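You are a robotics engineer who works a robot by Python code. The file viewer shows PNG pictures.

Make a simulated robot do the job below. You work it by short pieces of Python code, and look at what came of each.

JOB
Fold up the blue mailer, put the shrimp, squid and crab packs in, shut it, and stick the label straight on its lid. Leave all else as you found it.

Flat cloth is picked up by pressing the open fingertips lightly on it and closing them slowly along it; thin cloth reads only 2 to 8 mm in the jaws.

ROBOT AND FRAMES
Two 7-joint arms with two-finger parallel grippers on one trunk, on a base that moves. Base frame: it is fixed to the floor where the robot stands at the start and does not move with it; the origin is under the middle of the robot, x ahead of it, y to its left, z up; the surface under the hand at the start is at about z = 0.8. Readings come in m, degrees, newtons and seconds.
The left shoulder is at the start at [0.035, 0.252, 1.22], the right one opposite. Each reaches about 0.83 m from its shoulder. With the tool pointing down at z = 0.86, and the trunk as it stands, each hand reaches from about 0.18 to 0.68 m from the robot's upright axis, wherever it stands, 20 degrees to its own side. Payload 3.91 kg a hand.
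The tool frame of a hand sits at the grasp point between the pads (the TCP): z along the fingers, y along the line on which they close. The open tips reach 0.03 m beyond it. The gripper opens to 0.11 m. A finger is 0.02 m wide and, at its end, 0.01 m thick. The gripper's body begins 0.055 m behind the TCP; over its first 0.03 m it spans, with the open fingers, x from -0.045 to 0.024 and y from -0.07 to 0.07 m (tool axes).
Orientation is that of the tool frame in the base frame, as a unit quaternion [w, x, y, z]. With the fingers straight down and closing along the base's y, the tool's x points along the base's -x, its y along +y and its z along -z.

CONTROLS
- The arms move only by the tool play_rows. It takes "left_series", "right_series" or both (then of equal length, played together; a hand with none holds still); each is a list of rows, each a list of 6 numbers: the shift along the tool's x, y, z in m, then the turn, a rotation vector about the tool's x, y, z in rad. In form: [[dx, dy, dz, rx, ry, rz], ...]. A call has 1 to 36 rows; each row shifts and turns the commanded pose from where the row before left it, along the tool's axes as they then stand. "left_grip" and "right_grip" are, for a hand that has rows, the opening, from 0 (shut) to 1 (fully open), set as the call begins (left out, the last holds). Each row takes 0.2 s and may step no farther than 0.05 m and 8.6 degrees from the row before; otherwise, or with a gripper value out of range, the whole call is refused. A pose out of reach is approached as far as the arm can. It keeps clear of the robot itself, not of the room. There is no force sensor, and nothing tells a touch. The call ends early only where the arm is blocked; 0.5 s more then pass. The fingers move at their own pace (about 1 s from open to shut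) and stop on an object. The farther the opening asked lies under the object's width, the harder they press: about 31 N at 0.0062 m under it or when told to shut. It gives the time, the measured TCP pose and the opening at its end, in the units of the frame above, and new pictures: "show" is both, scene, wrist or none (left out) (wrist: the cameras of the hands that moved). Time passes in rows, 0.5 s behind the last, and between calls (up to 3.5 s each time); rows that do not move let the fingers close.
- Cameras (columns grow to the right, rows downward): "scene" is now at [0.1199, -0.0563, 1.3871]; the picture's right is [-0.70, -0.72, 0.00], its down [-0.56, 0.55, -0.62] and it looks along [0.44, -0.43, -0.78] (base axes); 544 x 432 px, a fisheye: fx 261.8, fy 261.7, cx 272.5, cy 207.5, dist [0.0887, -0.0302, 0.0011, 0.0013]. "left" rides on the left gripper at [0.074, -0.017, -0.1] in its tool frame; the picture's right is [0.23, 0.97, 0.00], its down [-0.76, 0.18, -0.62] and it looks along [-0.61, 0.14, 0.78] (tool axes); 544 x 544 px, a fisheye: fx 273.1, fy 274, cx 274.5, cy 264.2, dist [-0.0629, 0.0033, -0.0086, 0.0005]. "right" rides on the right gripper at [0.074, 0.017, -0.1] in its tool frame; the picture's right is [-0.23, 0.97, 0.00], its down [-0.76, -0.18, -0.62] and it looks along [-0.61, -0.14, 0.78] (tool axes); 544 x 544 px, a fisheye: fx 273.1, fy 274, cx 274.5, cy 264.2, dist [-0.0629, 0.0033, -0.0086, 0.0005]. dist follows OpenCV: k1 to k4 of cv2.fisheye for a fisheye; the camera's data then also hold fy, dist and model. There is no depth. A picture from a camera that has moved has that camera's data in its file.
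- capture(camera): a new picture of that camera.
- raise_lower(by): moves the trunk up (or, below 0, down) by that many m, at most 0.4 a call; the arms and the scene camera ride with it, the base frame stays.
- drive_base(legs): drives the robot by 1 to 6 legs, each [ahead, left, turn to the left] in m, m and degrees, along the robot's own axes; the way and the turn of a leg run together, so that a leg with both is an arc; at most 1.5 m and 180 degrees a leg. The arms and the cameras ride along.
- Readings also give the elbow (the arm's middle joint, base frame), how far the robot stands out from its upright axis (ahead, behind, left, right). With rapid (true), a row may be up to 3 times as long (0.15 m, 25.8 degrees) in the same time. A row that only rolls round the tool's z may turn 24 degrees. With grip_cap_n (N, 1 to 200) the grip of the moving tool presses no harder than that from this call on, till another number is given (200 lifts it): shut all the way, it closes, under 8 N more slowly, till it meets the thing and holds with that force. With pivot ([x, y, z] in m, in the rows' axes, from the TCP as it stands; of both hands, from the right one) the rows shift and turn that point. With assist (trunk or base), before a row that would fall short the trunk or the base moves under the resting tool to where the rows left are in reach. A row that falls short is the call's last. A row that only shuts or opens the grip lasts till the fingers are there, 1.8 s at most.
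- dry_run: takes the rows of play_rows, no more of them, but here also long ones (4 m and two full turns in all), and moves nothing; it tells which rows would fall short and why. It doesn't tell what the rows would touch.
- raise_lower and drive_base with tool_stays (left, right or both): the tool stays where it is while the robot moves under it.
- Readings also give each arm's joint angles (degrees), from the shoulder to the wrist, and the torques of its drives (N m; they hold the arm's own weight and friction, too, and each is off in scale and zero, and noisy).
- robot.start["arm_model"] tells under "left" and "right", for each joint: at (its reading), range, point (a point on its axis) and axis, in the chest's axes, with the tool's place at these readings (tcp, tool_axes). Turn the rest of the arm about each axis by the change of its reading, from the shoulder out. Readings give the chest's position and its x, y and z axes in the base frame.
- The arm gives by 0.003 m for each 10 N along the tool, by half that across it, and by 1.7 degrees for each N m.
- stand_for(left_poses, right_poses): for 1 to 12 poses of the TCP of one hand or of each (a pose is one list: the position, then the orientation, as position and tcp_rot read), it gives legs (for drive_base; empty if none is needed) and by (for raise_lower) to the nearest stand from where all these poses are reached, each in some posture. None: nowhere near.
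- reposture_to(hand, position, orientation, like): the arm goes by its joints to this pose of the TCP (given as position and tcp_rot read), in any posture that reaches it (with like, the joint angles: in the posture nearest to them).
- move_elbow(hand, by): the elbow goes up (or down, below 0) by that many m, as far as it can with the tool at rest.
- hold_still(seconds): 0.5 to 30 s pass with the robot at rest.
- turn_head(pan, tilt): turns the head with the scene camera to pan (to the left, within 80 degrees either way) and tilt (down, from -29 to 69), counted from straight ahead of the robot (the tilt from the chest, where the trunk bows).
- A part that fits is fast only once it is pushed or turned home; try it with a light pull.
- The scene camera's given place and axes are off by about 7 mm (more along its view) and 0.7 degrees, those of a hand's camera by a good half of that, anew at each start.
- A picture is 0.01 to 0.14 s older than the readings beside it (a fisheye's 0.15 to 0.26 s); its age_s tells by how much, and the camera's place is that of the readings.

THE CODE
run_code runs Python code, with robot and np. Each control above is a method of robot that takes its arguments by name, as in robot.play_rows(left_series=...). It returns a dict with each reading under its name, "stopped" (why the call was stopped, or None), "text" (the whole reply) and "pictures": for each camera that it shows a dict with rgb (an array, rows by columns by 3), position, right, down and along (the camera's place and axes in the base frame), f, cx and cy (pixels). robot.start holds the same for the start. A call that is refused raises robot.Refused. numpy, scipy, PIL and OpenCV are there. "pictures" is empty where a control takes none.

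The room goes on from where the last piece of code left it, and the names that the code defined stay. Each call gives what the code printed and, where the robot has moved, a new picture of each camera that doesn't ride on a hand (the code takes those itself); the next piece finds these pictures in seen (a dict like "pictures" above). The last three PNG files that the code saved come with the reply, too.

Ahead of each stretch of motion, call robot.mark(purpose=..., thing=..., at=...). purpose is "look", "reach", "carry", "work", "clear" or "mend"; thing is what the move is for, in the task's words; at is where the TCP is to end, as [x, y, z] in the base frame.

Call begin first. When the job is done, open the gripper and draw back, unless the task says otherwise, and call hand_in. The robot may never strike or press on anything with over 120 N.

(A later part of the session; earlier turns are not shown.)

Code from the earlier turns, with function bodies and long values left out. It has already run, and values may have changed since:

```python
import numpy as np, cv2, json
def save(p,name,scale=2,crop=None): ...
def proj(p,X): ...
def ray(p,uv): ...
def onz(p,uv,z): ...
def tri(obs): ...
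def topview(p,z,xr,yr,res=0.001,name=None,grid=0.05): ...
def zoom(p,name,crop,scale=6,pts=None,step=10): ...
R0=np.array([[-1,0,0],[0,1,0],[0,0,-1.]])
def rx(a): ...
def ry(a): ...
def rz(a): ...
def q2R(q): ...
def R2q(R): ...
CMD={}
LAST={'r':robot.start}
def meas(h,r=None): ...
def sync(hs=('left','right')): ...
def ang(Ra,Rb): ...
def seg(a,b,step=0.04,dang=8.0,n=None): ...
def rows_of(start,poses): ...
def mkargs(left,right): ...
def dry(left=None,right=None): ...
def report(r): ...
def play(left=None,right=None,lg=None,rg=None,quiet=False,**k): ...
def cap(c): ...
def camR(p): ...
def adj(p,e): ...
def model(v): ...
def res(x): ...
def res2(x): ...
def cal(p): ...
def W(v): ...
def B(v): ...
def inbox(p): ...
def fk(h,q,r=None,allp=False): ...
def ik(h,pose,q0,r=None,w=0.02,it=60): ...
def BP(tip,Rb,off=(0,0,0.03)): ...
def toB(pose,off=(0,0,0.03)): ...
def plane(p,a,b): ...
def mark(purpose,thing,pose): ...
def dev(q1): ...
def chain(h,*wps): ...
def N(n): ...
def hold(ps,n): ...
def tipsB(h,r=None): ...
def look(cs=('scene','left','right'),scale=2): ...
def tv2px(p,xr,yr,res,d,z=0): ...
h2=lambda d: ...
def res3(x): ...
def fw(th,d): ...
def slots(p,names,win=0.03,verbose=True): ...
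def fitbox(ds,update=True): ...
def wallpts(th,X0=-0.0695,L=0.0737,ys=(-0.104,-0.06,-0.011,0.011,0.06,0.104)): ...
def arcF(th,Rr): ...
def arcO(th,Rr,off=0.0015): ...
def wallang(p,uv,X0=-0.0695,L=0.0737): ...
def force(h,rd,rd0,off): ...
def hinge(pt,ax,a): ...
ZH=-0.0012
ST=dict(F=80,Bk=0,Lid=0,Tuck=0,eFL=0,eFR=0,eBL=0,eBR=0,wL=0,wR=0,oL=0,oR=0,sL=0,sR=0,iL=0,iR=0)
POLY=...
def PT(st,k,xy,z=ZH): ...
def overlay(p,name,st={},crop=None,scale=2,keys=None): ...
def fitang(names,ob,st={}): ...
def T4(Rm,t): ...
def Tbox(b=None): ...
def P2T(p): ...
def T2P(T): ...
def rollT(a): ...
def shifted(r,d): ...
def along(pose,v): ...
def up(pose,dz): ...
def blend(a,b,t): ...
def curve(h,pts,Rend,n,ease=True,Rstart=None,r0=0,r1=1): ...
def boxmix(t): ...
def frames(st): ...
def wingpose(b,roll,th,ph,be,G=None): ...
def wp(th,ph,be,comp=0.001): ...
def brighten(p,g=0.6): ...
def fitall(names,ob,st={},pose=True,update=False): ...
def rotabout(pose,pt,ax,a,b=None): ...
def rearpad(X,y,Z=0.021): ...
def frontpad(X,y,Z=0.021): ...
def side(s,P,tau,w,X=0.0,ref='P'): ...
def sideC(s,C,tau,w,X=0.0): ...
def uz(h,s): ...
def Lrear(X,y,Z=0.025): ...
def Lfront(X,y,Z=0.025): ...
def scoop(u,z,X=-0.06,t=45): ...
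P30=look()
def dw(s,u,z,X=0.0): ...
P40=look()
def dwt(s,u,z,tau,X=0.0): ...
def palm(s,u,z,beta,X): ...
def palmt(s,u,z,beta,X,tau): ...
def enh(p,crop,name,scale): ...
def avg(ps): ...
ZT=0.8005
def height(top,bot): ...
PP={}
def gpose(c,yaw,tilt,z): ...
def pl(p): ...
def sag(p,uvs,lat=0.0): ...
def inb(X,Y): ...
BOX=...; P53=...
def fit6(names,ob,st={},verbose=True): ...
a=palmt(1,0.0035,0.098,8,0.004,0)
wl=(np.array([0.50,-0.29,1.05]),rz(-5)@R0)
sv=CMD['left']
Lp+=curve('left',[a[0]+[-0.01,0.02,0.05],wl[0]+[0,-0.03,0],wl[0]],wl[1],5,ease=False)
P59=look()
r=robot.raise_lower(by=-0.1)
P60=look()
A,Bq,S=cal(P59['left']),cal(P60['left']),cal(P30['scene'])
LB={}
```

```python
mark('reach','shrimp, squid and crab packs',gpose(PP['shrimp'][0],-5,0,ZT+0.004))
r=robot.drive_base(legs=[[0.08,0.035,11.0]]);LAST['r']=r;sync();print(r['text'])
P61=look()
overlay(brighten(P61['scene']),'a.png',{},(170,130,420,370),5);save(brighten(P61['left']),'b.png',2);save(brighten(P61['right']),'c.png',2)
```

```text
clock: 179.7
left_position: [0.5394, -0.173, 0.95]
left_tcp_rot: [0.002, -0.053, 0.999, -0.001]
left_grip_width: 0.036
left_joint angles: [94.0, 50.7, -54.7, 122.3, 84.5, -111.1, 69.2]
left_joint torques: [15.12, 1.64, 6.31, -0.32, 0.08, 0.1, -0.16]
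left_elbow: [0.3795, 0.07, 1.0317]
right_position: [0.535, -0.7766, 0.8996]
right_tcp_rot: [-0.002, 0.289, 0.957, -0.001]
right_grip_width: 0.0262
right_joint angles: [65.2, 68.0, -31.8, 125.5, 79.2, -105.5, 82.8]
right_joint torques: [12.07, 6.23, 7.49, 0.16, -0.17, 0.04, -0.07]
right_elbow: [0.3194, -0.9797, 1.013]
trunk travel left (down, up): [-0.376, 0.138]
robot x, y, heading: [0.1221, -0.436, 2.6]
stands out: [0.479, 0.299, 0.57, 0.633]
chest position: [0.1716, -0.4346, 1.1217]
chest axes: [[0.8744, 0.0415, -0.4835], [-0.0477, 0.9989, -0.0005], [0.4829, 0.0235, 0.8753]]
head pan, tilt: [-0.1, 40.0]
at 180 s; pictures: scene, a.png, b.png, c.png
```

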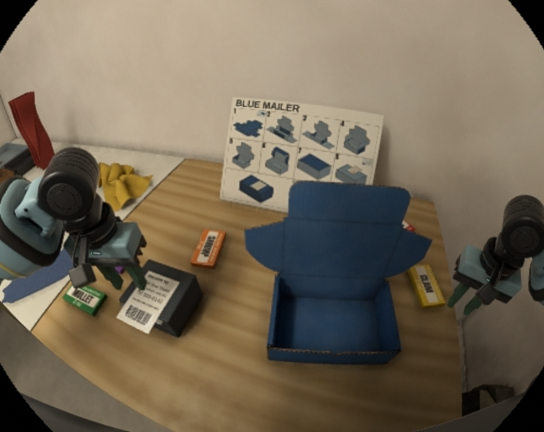

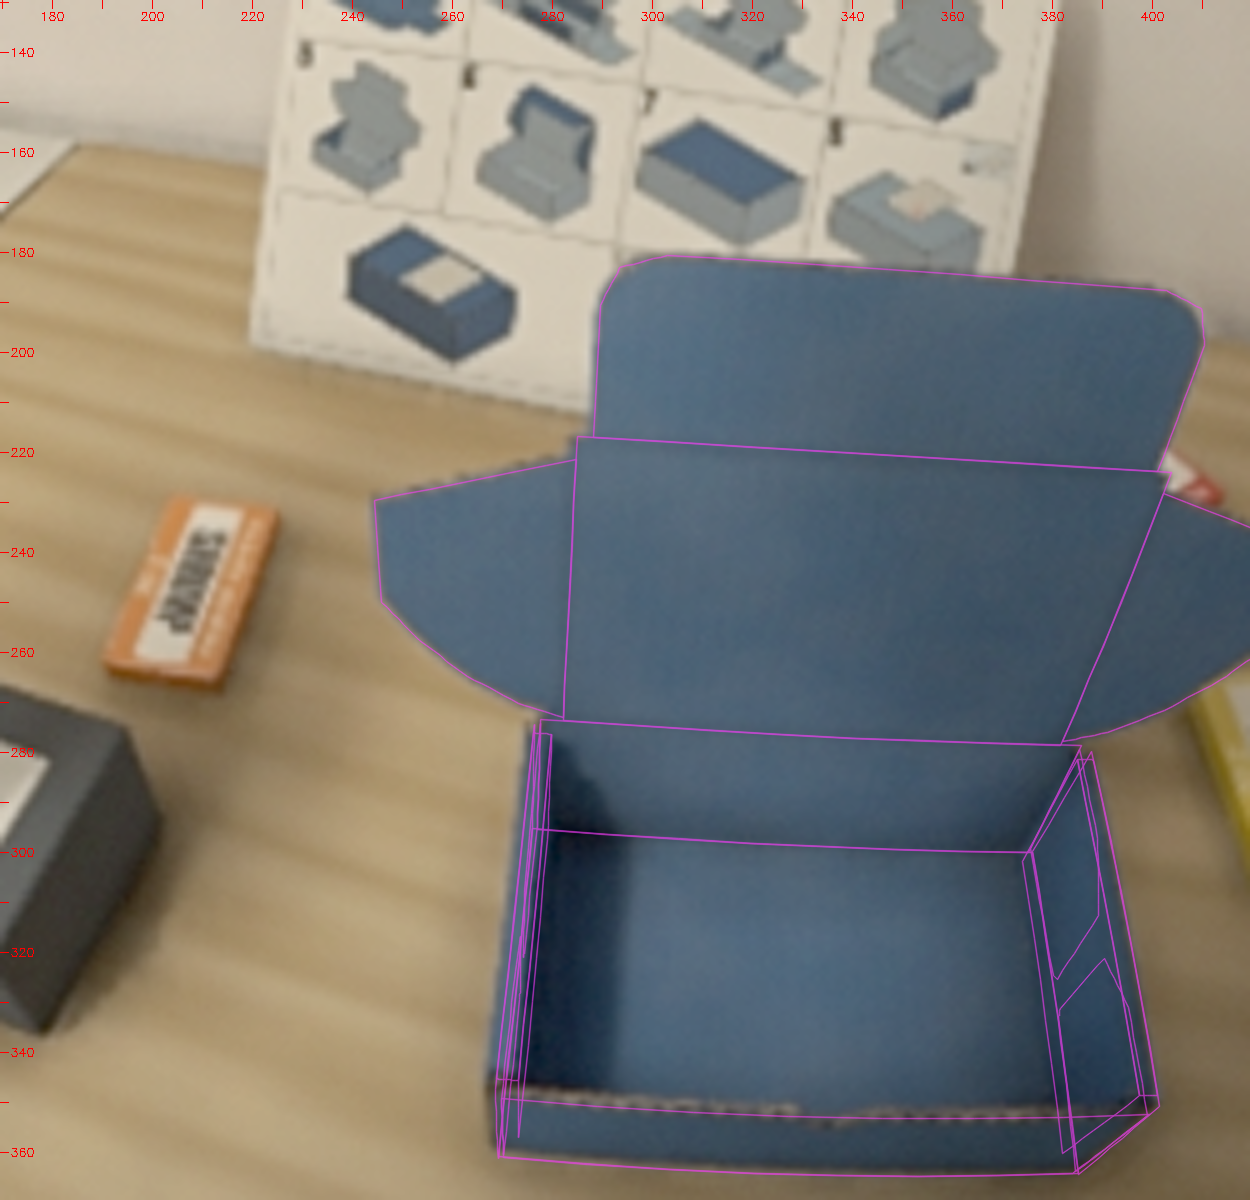

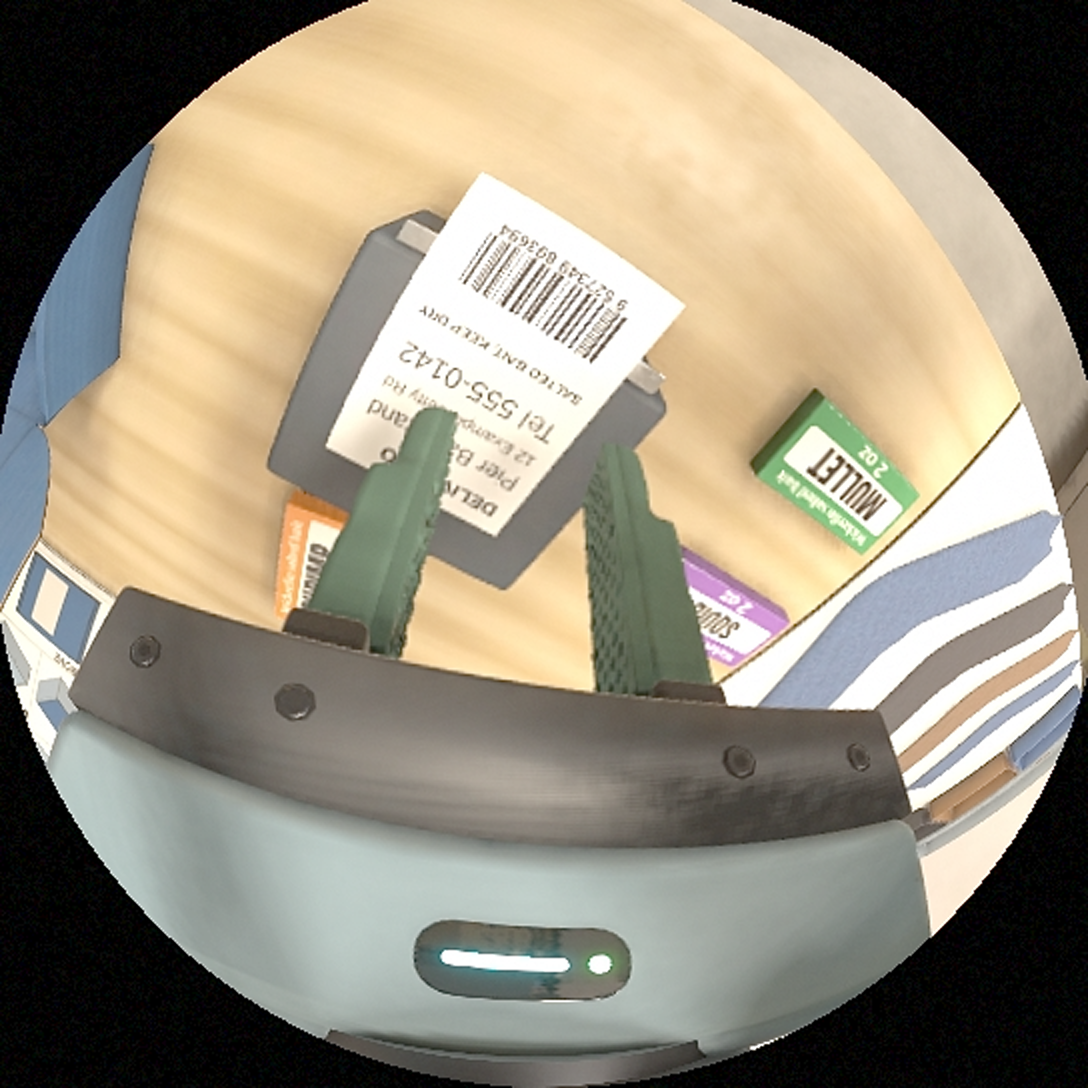

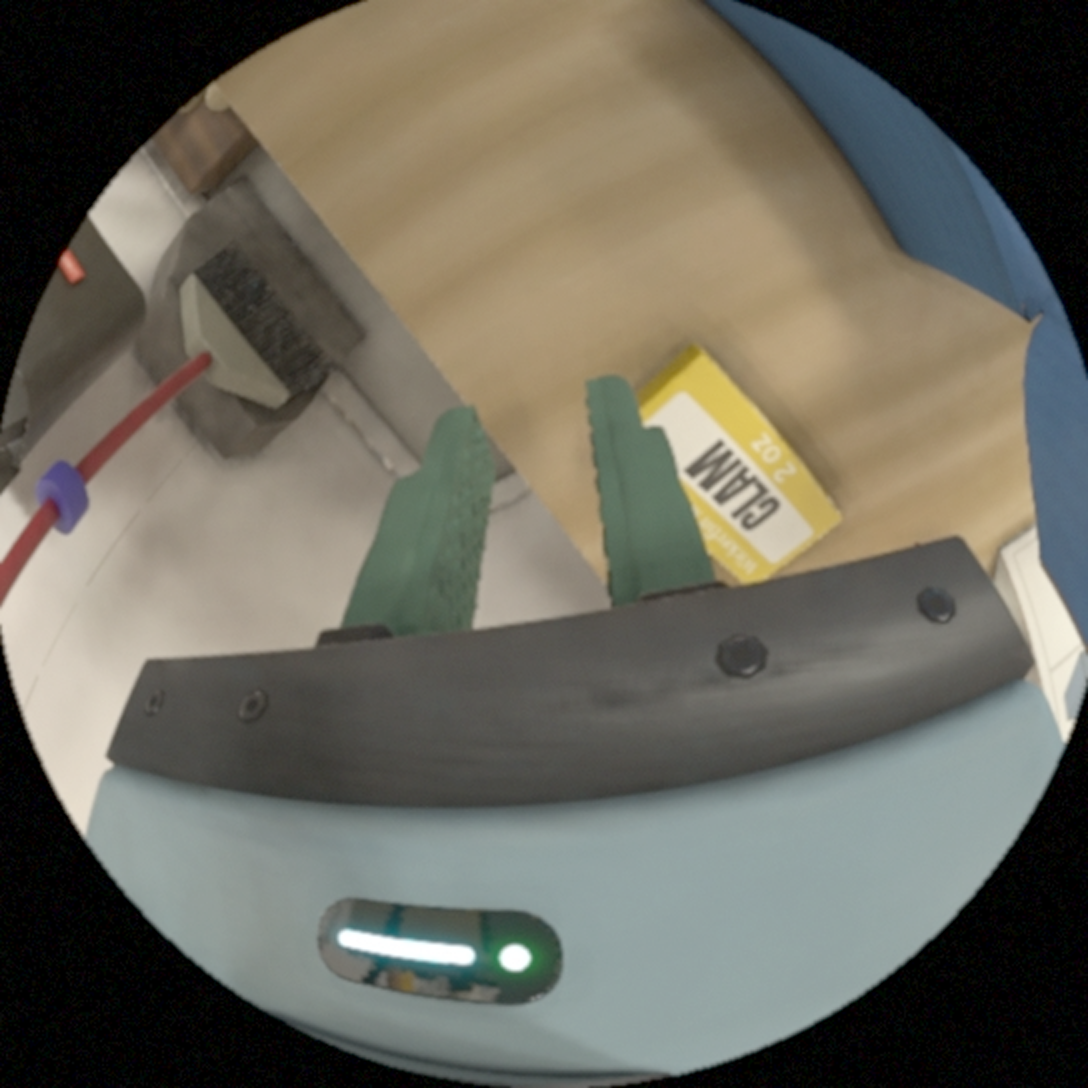

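```python
zoom(P40['scene'],'a.png',(270,115,320,225),8);zoom(P61['scene'],'b.png',(355,100,405,200),8)
X,e=tri([(cal(P40['scene']),(297,127)),(cal(P61['scene']),(383.5,115)),(cal(P60['scene']),(301,96))]);print(X,e)
print('shrimp now',onz(cal(P61['scene']),[(190.3,261.5),(204,229),(225.7,231),(213.5,264.5)],0.8135).round(4))
c=onz(cal(P53['right']),[(497,262),(513.5,211),(528.5,215),(509,264.5)],0.8155);print('crab right cam',c.round(4),c.mean(0))
zoom(P53['right'],'c.png',(480,200,544,280),10);
```

```text
[ 0.9739 -0.6915  1.0584] [np.float64(0.8052064825624189), np.float64(1.0042061454107212), np.float64(1.2418143072623637)]
shrimp now [[ 0.6779 -0.223   0.8135]
 [ 0.7836 -0.2315  0.8135]
 [ 0.7797 -0.2894  0.8135]
 [ 0.6737 -0.2793  0.8135]]
crab right cam [[ 0.8059 -0.7957  0.8155]
 [ 0.7401 -0.7117  0.8155]
 [ 0.792  -0.6782  0.8155]
 [ 0.8516 -0.7739  0.8155]] [ 0.7974 -0.7399  0.8155]
at 180 s; pictures: a.png, b.png, c.png
```

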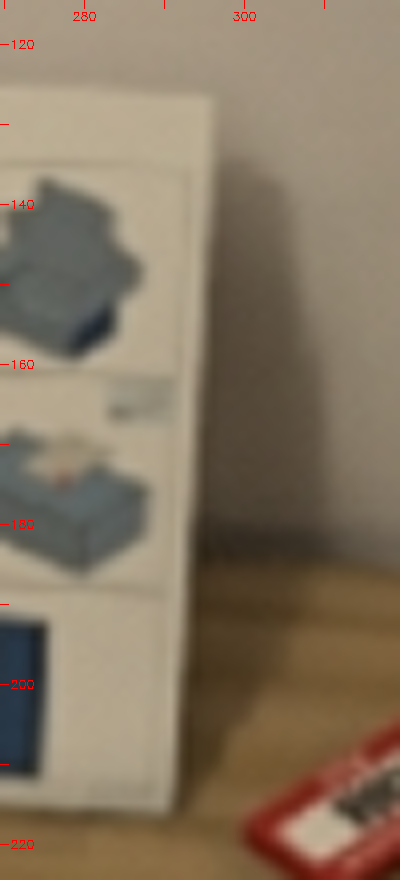

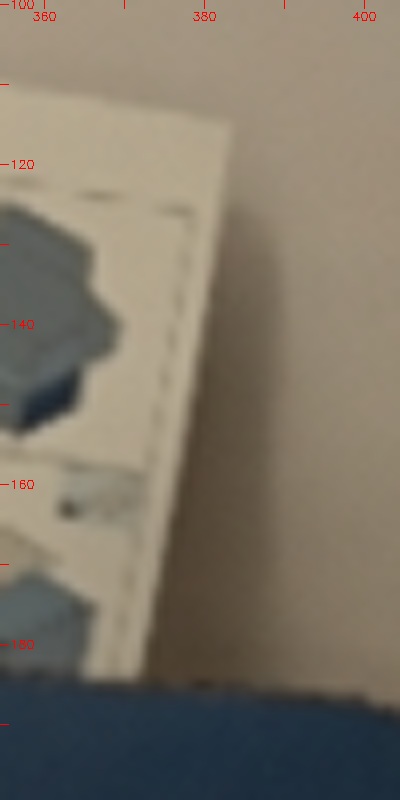

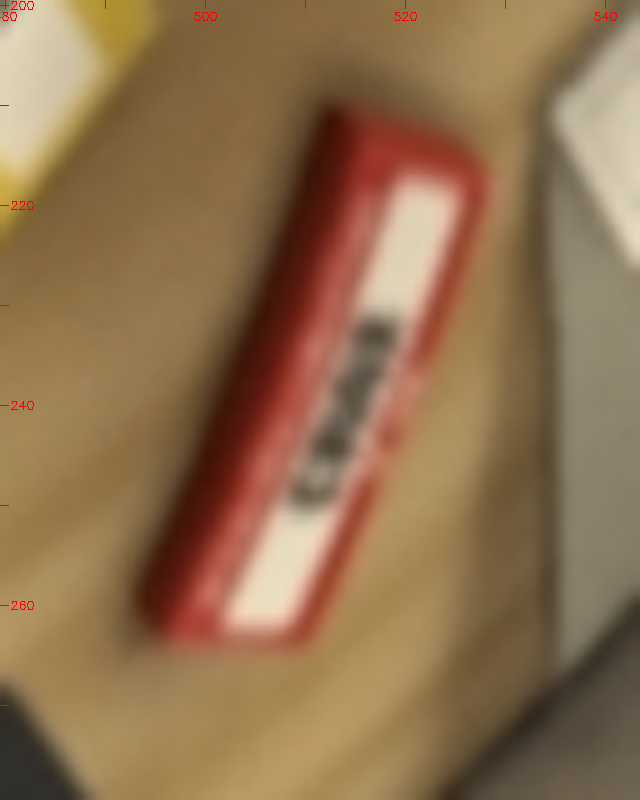

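```python
import inspect
P62={c:cap(c) for c in ('scene','left','right')}
save(P62['scene'],'scene.png',2);save(P62['left'],'left.png',2);save(P62['right'],'right.png',2)
print(LAST['r']['text'])
```

```text
clock: 179.7
left_position: [0.5394, -0.173, 0.95]
left_tcp_rot: [0.002, -0.053, 0.999, -0.001]
left_grip_width: 0.036
left_joint angles: [94.0, 50.7, -54.7, 122.3, 84.5, -111.1, 69.2]
left_joint torques: [15.12, 1.64, 6.31, -0.32, 0.08, 0.1, -0.16]
left_elbow: [0.3795, 0.07, 1.0317]
right_position: [0.535, -0.7766, 0.8996]
right_tcp_rot: [-0.002, 0.289, 0.957, -0.001]
right_grip_width: 0.0262
right_joint angles: [65.2, 68.0, -31.8, 125.5, 79.2, -105.5, 82.8]
right_joint torques: [12.07, 6.23, 7.49, 0.16, -0.17, 0.04, -0.07]
right_elbow: [0.3194, -0.9797, 1.013]
trunk travel left (down, up): [-0.376, 0.138]
robot x, y, heading: [0.1221, -0.436, 2.6]
stands out: [0.479, 0.299, 0.57, 0.633]
chest position: [0.1716, -0.4346, 1.1217]
chest axes: [[0.8744, 0.0415, -0.4835], [-0.0477, 0.9989, -0.0005], [0.4829, 0.0235, 0.8753]]
head pan, tilt: [-0.1, 40.0]
at 180 s; pictures: scene.png, left.png, right.png
```

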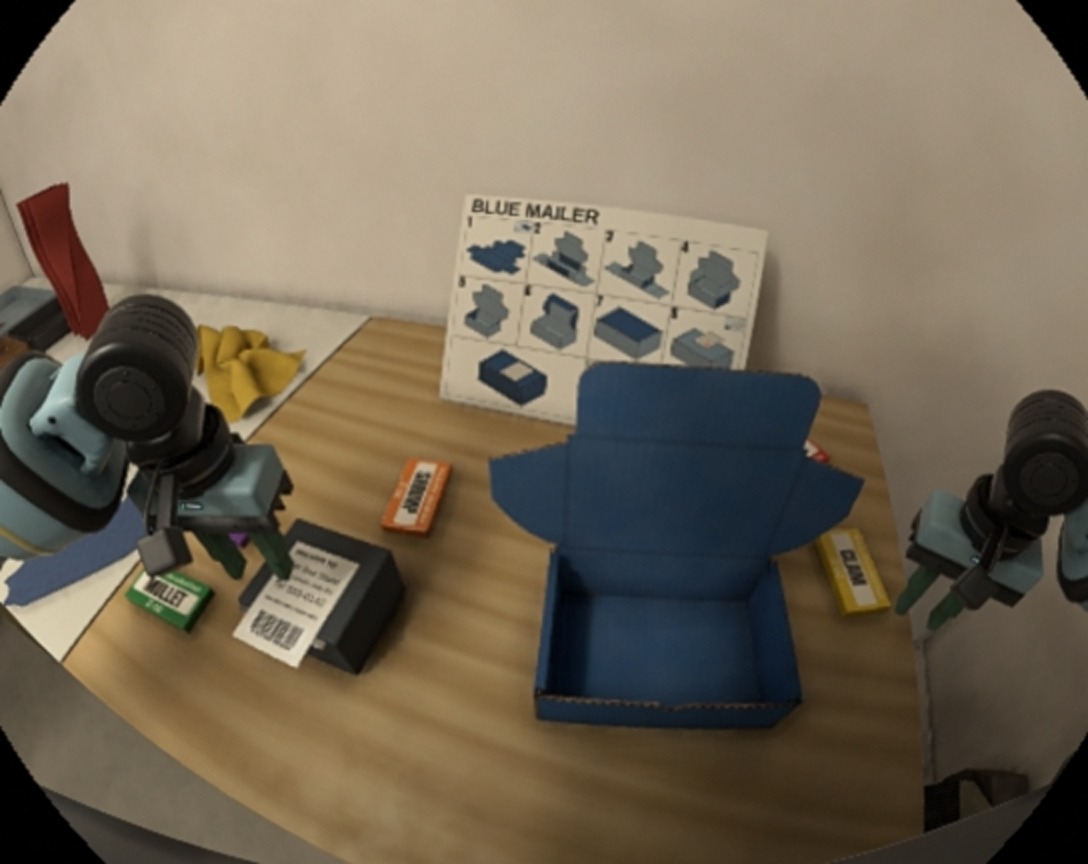

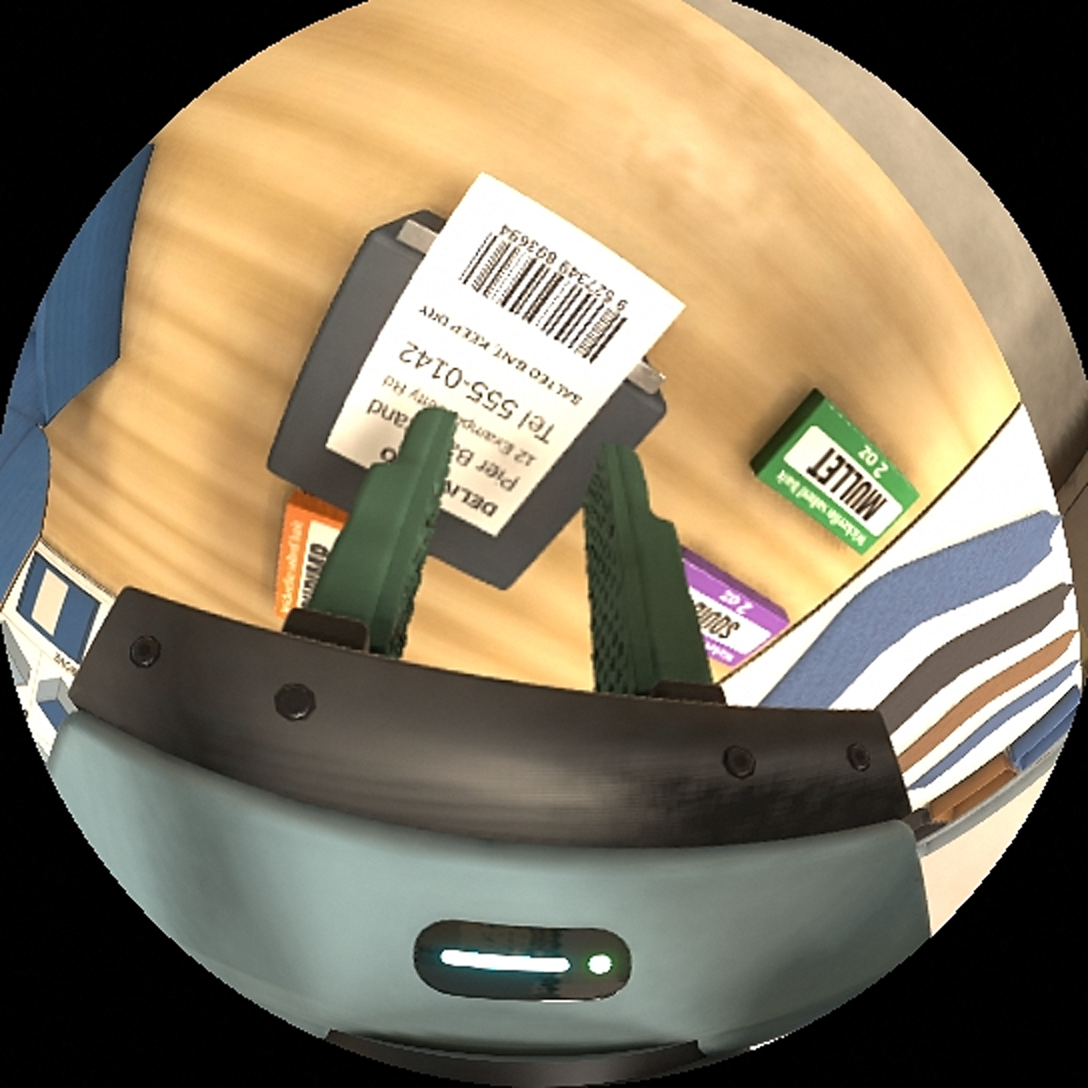

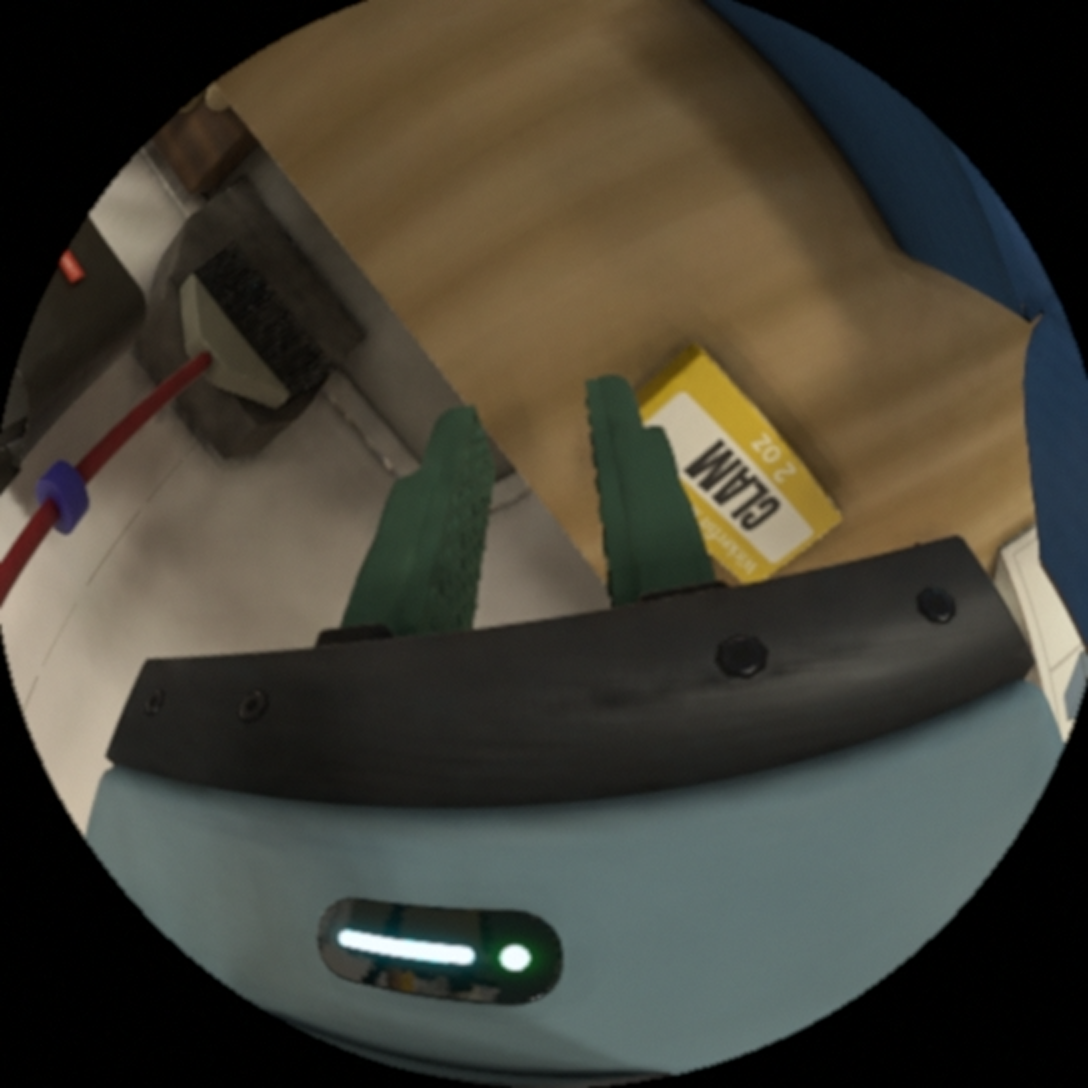

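```python
cS=(0.728,-0.256);cC=(0.802,-0.737);cQ=(0.674,-0.008)
gS=gpose(cS,-5.2,0,ZT+0.004);gC=gpose(cC,-58.7,0,ZT+0.004)
L=curve('left',[(0.64,-0.21,0.96),(0.728,-0.256,0.95),up(gS,0.045)[0]],gS[1],9)
R=curve('right',[(0.65,-0.82,0.91),(0.79,-0.77,0.92),up(gC,0.045)[0]],gC[1],9)
dry(L+seg(L[-1],gS,n=2),R+seg(R[-1],gC,n=2))
for t in (10,15,20):
    gC=gpose(cC,-58.7,t,ZT+0.004)
    R=curve('right',[(0.65,-0.82,0.91),(0.79,-0.77,0.92),up(gC,0.045)[0]],gC[1],9)
    dry(None,R+seg(R[-1],gC,n=2))
```

```text
every row is in reach
every row is in reach
every row is in reach
every row is in reach
at 180 s; pictures: scene
```

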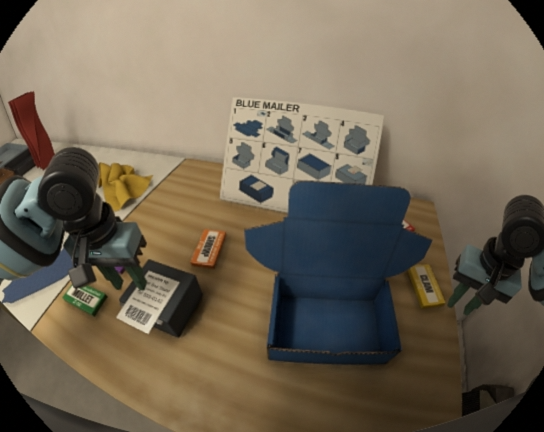

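```python
gS=gpose(cS,-5.2,0,ZT+0.004)
mark('reach','shrimp pack',gS)
L=curve('left',[(0.64,-0.21,0.96),(0.728,-0.256,0.95),up(gS,0.04)[0]],gS[1],8)
r=play(L,None,lg=0.76)
P63=cap('left')
def packpts(c,yaw,l,w,z): return [np.array([c[0],c[1],z])+rz(yaw)@np.array([a*l/2,b*w/2,0]) for a,b in ((1,1),(1,-1),(-1,-1),(-1,1))]
zoom(cal(P63),'left.png',(100,80,460,400),3,pts=packpts(cS,-5.2,0.106,0.057,ZT+0.014))
```

```text
t 182.2 stopped: None
left [ 0.727  -0.2568  0.8742] err mm [-1.  -0.8 -0.3] deg 0.45 grip 0.0837 j [107.0, 22.7, -77.4, 70.9, 76.7, -93.8, 38.8]
right [ 0.5348 -0.7768  0.8995] err mm [-0.2 -0.2 -0.1] deg 0.16 grip 0.0262 j [65.3, 68.0, -31.7, 125.5, 79.3, -105.6, 82.9]
at 182 s; pictures: scene, left.png
```

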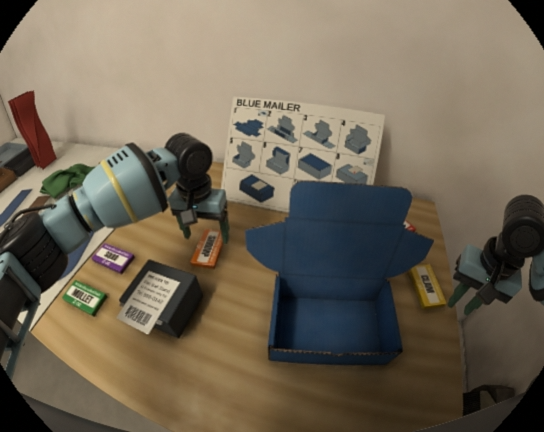

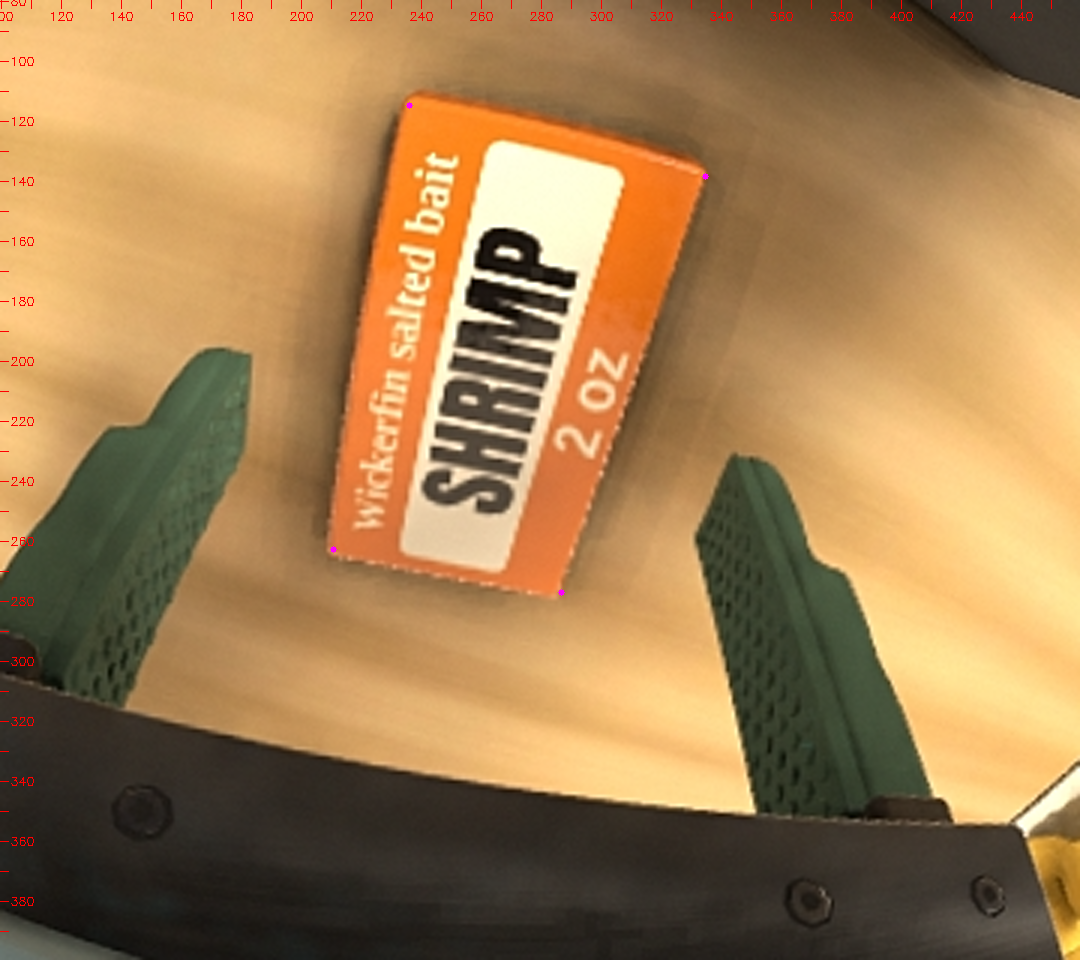

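```python
print(ST,BOX)
T=frames(ST)
for k in ('Bk','Lid','Tuck','F'):
    v=np.array([(T[k]@np.array([a,b,ZH,1]))[:3] for a,b in POLY[k]]);print(k,np.round(v,4))
overlay(P62['scene'],'scene.png',crop=(220,160,460,380),scale=4)
```

```text
{'F': 87.97791308785368, 'Bk': 86.5, 'Lid': -2, 'Tuck': 1.5398484036834617, 'eFL': 90, 'eFR': 90, 'eBL': 90, 'eBR': 90, 'wL': 0, 'wR': -0.5858124395257835, 'oL': 90, 'oR': 89.26083134947446, 'sL': 90, 'sR': 88, 'iL': 90, 'iR': 92} {'o': array([ 0.535 , -0.525 ,  0.8032]), 'yaw': -3.0}
Bk [[ 0.0695 -0.1045 -0.0012]
 [ 0.074  -0.1045  0.0732]
 [ 0.074   0.1045  0.0732]
 [ 0.0695  0.1045 -0.0012]]
Lid [[ 0.074  -0.096   0.0732]
 [ 0.087  -0.096   0.2075]
 [ 0.087   0.096   0.2075]
 [ 0.074   0.096   0.0732]]
Tuck [[ 0.087  -0.091   0.2075]
 [ 0.0904 -0.091   0.2564]
 [ 0.0913 -0.086   0.2694]
 [ 0.0916 -0.073   0.2744]
 [ 0.0916  0.073   0.2744]
 [ 0.0913  0.086   0.2694]
 [ 0.0904  0.091   0.2564]
 [ 0.087   0.091   0.2075]]
F [[-0.0695 -0.1045 -0.0012]
 [-0.0721 -0.1045  0.0725]
 [-0.0721  0.1045  0.0725]
 [-0.0695  0.1045 -0.0012]]
at 182 s; pictures: scene.png
```

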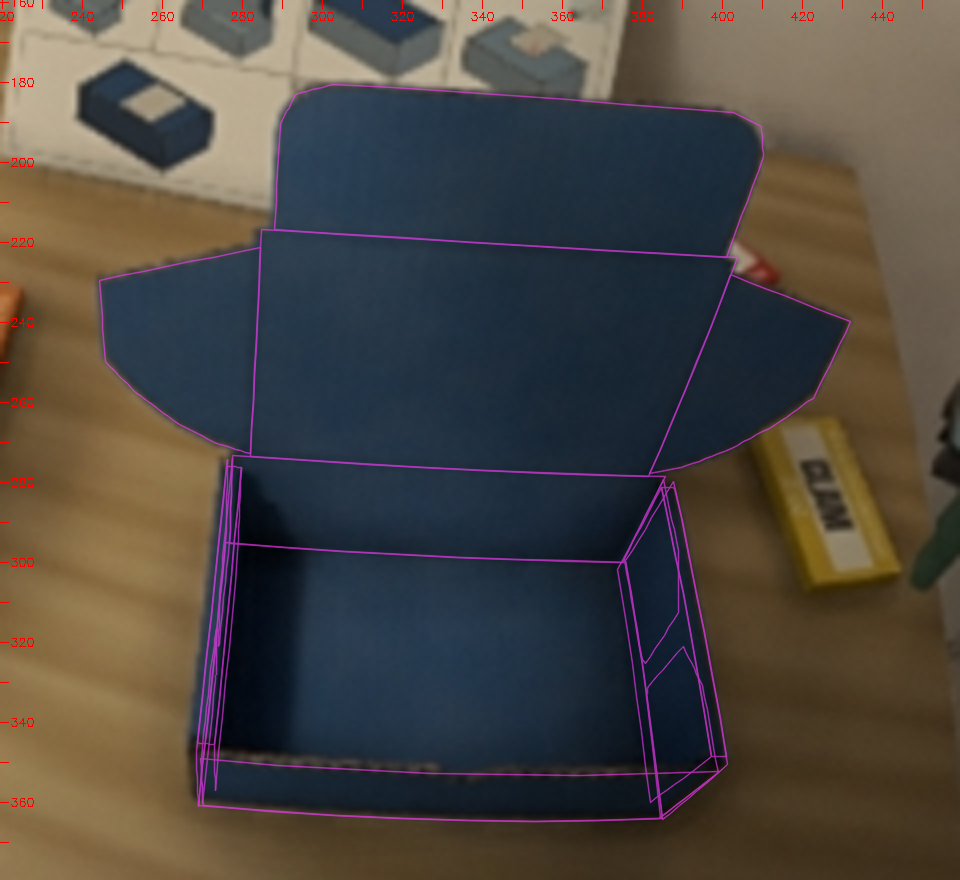

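```python
from scipy.spatial import cKDTree
from matplotlib.path import Path as MPath
```

```text
Traceback (most recent call last):
  File "code121", line 3, in <module>
    from matplotlib.path import Path as MPath
ModuleNotFoundError: No module named 'matplotlib'
at 182 s; pictures: none, as the robot has not moved
```

```python
from scipy.spatial import cKDTree
def polycloud(poly,d=0.004):
    v=np.array(poly,np.float32);lo=v.min(0);hi=v.max(0);out=[]
    for a in np.arange(lo[0],hi[0]+1e-6,d):
        for b in np.arange(lo[1],hi[1]+1e-6,d):
            if cv2.pointPolygonTest(v*1000,(float(a*1000),float(b*1000)),False)>=0: out.append((a,b))
    vv=np.vstack([v,v[:1]])
    for i in range(len(v)):
        n=max(2,int(np.linalg.norm(vv[i+1]-vv[i])/0.002));out+=list(np.linspace(vv[i],vv[i+1],n))
    out=np.array(out);return np.c_[out,np.full(len(out),ZH),np.ones(len(out))]
PC={k:polycloud(POLY[k]) for k in POLY}
def boxcloud(st={},keys=None):
    T=frames({**ST,**st});return {k:W((PC[k]@T[k].T)[:,:3]) for k in (keys or POLY)}
def cuboid(lo,hi,d=0.004):
    ax=[np.linspace(l,h,max(2,int(np.ceil((h-l)/d))+1)) for l,h in zip(lo,hi)]
    G=np.stack(np.meshgrid(*ax,indexing='ij'),-1).reshape(-1,3)
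    m=np.any(np.isclose(G,lo)|np.isclose(G,hi),1);return G[m]
def handcloud(h,w):
    s=-1 if h=='left' else 1;o={}
    o['f+']=np.vstack([cuboid((-0.01,w/2,0.012),(0.01,w/2+0.01,0.03),0.003),cuboid((-0.012,w/2,-0.055),(0.012,w/2+0.017,0.012),0.003)])
    o['f-']=o['f+']*np.array([1,-1,1])
    o['body']=np.vstack([cuboid((-0.024,-0.07,-0.125),(0.024,0.07,-0.055)),cuboid((-0.046,-0.03,-0.115),(-0.024,0.03,-0.06))])
    o['cam']=np.vstack([cuboid((0.055,s*0.017-0.022,-0.135),(0.1,s*0.017+0.022,-0.085)),cuboid((0.02,-0.02,-0.16),(0.07,0.02,-0.12))])
    o['wrist']=cuboid((-0.045,-0.045,-0.30),(0.045,0.045,-0.125),0.008)
    return o
def place(pose,P): return pose[0]+P@pose[1].T
DC=np.array([(0.50,-0.24),(0.529,-0.129),(0.637,-0.152),(0.605,-0.266)])
_d=polycloud(DC)[:,:2];_l=polycloud([(0.474,-0.2085),(0.493,-0.137),(0.608,-0.163),(0.588,-0.240)])[:,:2]
DISP=np.vstack([np.c_[_d,np.full(len(_d),z)] for z in (0.83,0.85,0.871)]+[np.c_[_l,np.full(len(_l),0.871)]])
_s=[np.array([0.821,-0.653,0.80])+a*np.array([0.105,0.411,0])+b*np.array([0.153,-0.037,0.258]) for a in np.linspace(0,1,80) for b in np.linspace(0,1,60)];SHEET=np.array(_s)
def clear(h,poses,w,extra=None,obs=None,parts=None):
    hc=handcloud(h,w)
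    if extra is not None: hc['load']=extra
    obs=obs or {**boxcloud(keys=['F','Bk','Lid','Tuck','wL','wR','sL','sR','iL','iR']),'disp':DISP,'sheet':SHEET}
    tr={k:cKDTree(v) for k,v in obs.items()}
    for i,p in enumerate(poses):
        best=sorted((tr[k].query(place(p,hc[a]))[0].min(),a,k) for a in (parts or hc) for k in tr)
        print(i,np.round(p[0],3),[(a,k,int(d*1000)) for d,a,k in best[:3]])
PACK=cuboid((-0.054,-0.028,0.018),(0.054,0.028,0.034))
Rb=rz(BOX['yaw'])@R0
pS=BP((0.005,0.037,0.0055),R0)
sv=dict(CMD);CMD['left']=gS
L=curve('left',[(0.728,-0.256,0.98),(0.60,-0.20,0.97),(0.50,-0.27,0.95),(0.53,-0.42,0.96),up(pS,0.14)[0],up(pS,0.07)[0]],pS[1],15)
L+=seg(L[-1],up(pS,0.02),n=2)+seg(up(pS,0.02),pS,n=2)
CMD.update(sv)
clear('left',L,0.057,PACK)
print(np.round([np.linalg.norm(a[0]-b[0]) for a,b in zip([gS]+L,L)],3))
dry(seg(CMD['left'],gS,n=2)+L)
```

```text
0 [ 0.725 -0.255  0.866] [('load', 'disp', 54), ('cam', 'disp', 80), ('body', 'wL', 81)]
1 [ 0.714 -0.252  0.897] [('load', 'disp', 43), ('body', 'wL', 75), ('f+', 'disp', 82)]
2 [ 0.694 -0.248  0.923] [('load', 'disp', 28), ('body', 'wL', 64), ('f+', 'disp', 67)]
3 [ 0.665 -0.246  0.941] [('load', 'disp', 36), ('f+', 'disp', 53), ('body', 'wL', 56)]
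4 [ 0.632 -0.252  0.952] [('load', 'disp', 47), ('f+', 'disp', 51), ('body', 'wL', 53)]
5 [ 0.599 -0.268  0.958] [('body', 'wL', 45), ('load', 'disp', 52), ('f-', 'wL', 55)]
6 [ 0.571 -0.294  0.96 ] [('load', 'wL', 41), ('body', 'wL', 50), ('f-', 'wL', 51)]
7 [ 0.551 -0.33   0.96 ] [('load', 'wL', 20), ('body', 'wL', 51), ('f-', 'wL', 63)]
8 [ 0.54  -0.369  0.96 ] [('load', 'wL', 28), ('load', 'Lid', 42), ('body', 'wL', 50)]
9 [ 0.536 -0.408  0.958] [('load', 'wL', 29), ('load', 'Lid', 30), ('load', 'iL', 46)]
10 [ 0.536 -0.441  0.955] [('load', 'wL', 27), ('load', 'Lid', 27), ('load', 'iL', 42)]
11 [ 0.538 -0.465  0.948] [('load', 'Lid', 23), ('load', 'wL', 24), ('load', 'iL', 37)]
12 [ 0.541 -0.48   0.937] [('load', 'Lid', 19), ('load', 'wL', 29), ('load', 'Bk', 31)]
13 [ 0.542 -0.487  0.923] [('load', 'Lid', 16), ('load', 'Bk', 20), ('load', 'F', 26)]
14 [ 0.542 -0.488  0.909] [('load', 'Bk', 14), ('load', 'Lid', 15), ('load', 'F', 23)]
15 [ 0.542 -0.488  0.884] [('load', 'Bk', 13), ('f+', 'iL', 17), ('f+', 'sL', 17)]
16 [ 0.542 -0.488  0.859] [('load', 'Bk', 12), ('f+', 'iL', 17), ('f+', 'sL', 17)]
17 [ 0.542 -0.488  0.849] [('load', 'Bk', 11), ('f+', 'iL', 17), ('f+', 'sL', 17)]
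18 [ 0.542 -0.488  0.839] [('load', 'Bk', 10), ('body', 'sL', 15), ('body', 'iL', 15)]
[0.031 0.033 0.033 0.034 0.036 0.037 0.039 0.04  0.041 0.039 0.033 0.025
 0.018 0.016 0.015 0.025 0.025 0.01  0.01 ]
every row is in reach
at 182 s; pictures: scene
```

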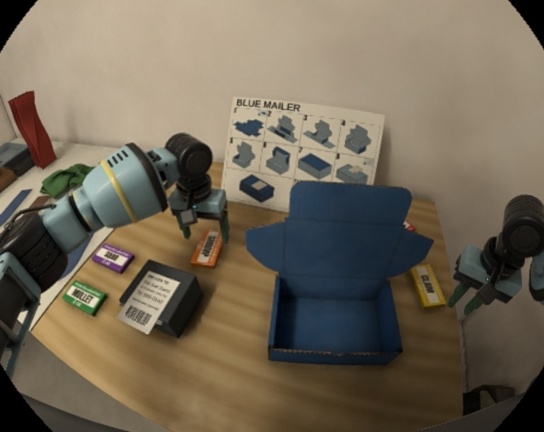

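```python
r=play(seg(CMD['left'],gS,n=2),None,quiet=True)
r=play([gS],None,lg=0.0,grip_cap_n=15)
print(r['text'][:400])
```

```text
t 184.4 stopped: None
left [ 0.7271 -0.2559  0.8351] err mm [-0.9  0.1  0.6] deg 0.52 grip 0.0575 j [104.3, 22.2, -79.6, 69.1, 75.5, -89.7, 38.0]
right [ 0.5348 -0.7768  0.8995] err mm [-0.2 -0.2 -0.1] deg 0.16 grip 0.0262 j [65.3, 68.0, -31.7, 125.5, 79.4, -105.7, 82.9]
clock: 184.4
left_position: [0.7271, -0.2559, 0.8351]
left_tcp_rot: [0.0, 0.042, 0.999, 0.003]
left_grip_width: 0.0575
left_joint angles: [104.3, 22.2, -79.6, 69.1, 75.5, -89.7, 38.0]
left_joint torques: [21.82, -0.78, 6.26, 0.65, -0.02, 0.06, -0.06]
left_elbow: [0.481, -0.0696, 1.0367]
right_position: [0.5348, -0.7768, 0.8995]
right_tcp_rot: [-0.001, 0.289, 0.957, 0.0]
right_grip_width: 0.0262
ri
at 184 s; pictures: scene
```

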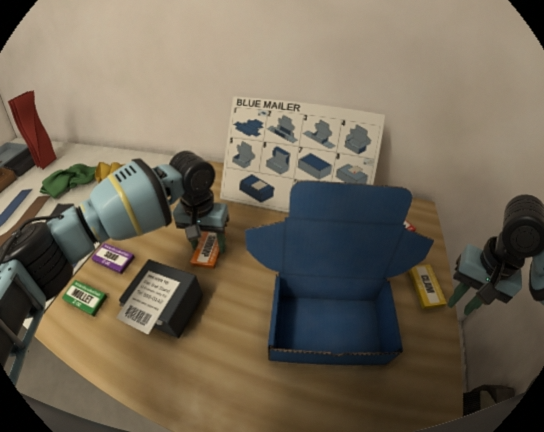

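```python
pS=BP((0.003,0.037,0.005),R0)
mark('carry','shrimp pack',pS)
L=curve('left',[(0.728,-0.256,0.98),(0.60,-0.20,0.97),(0.49,-0.27,0.95),(0.52,-0.42,0.96),up(pS,0.14)[0],up(pS,0.07)[0]],pS[1],15)
L+=seg(L[-1],up(pS,0.02),n=2)+seg(up(pS,0.02),pS,n=2)
r=play(L,None)
P64={c:cap(c) for c in ('scene','left')};save(P64['left'],'left.png',2);overlay(P64['scene'],'scene.png',crop=(220,160,460,380),scale=4)
```

```text
t 188.7 stopped: None
left [ 0.5396 -0.489   0.8384] err mm [-0.3 -0.8  0.2] deg 0.27 grip 0.0574 j [107.1, 2.5, -91.8, 93.8, 78.2, -88.3, 86.0]
right [ 0.5349 -0.7768  0.8995] err mm [-0.1 -0.2 -0.1] deg 0.16 grip 0.0262 j [65.1, 68.0, -31.8, 125.4, 79.2, -105.5, 82.8]
at 189 s; pictures: scene, left.png, scene.png
```

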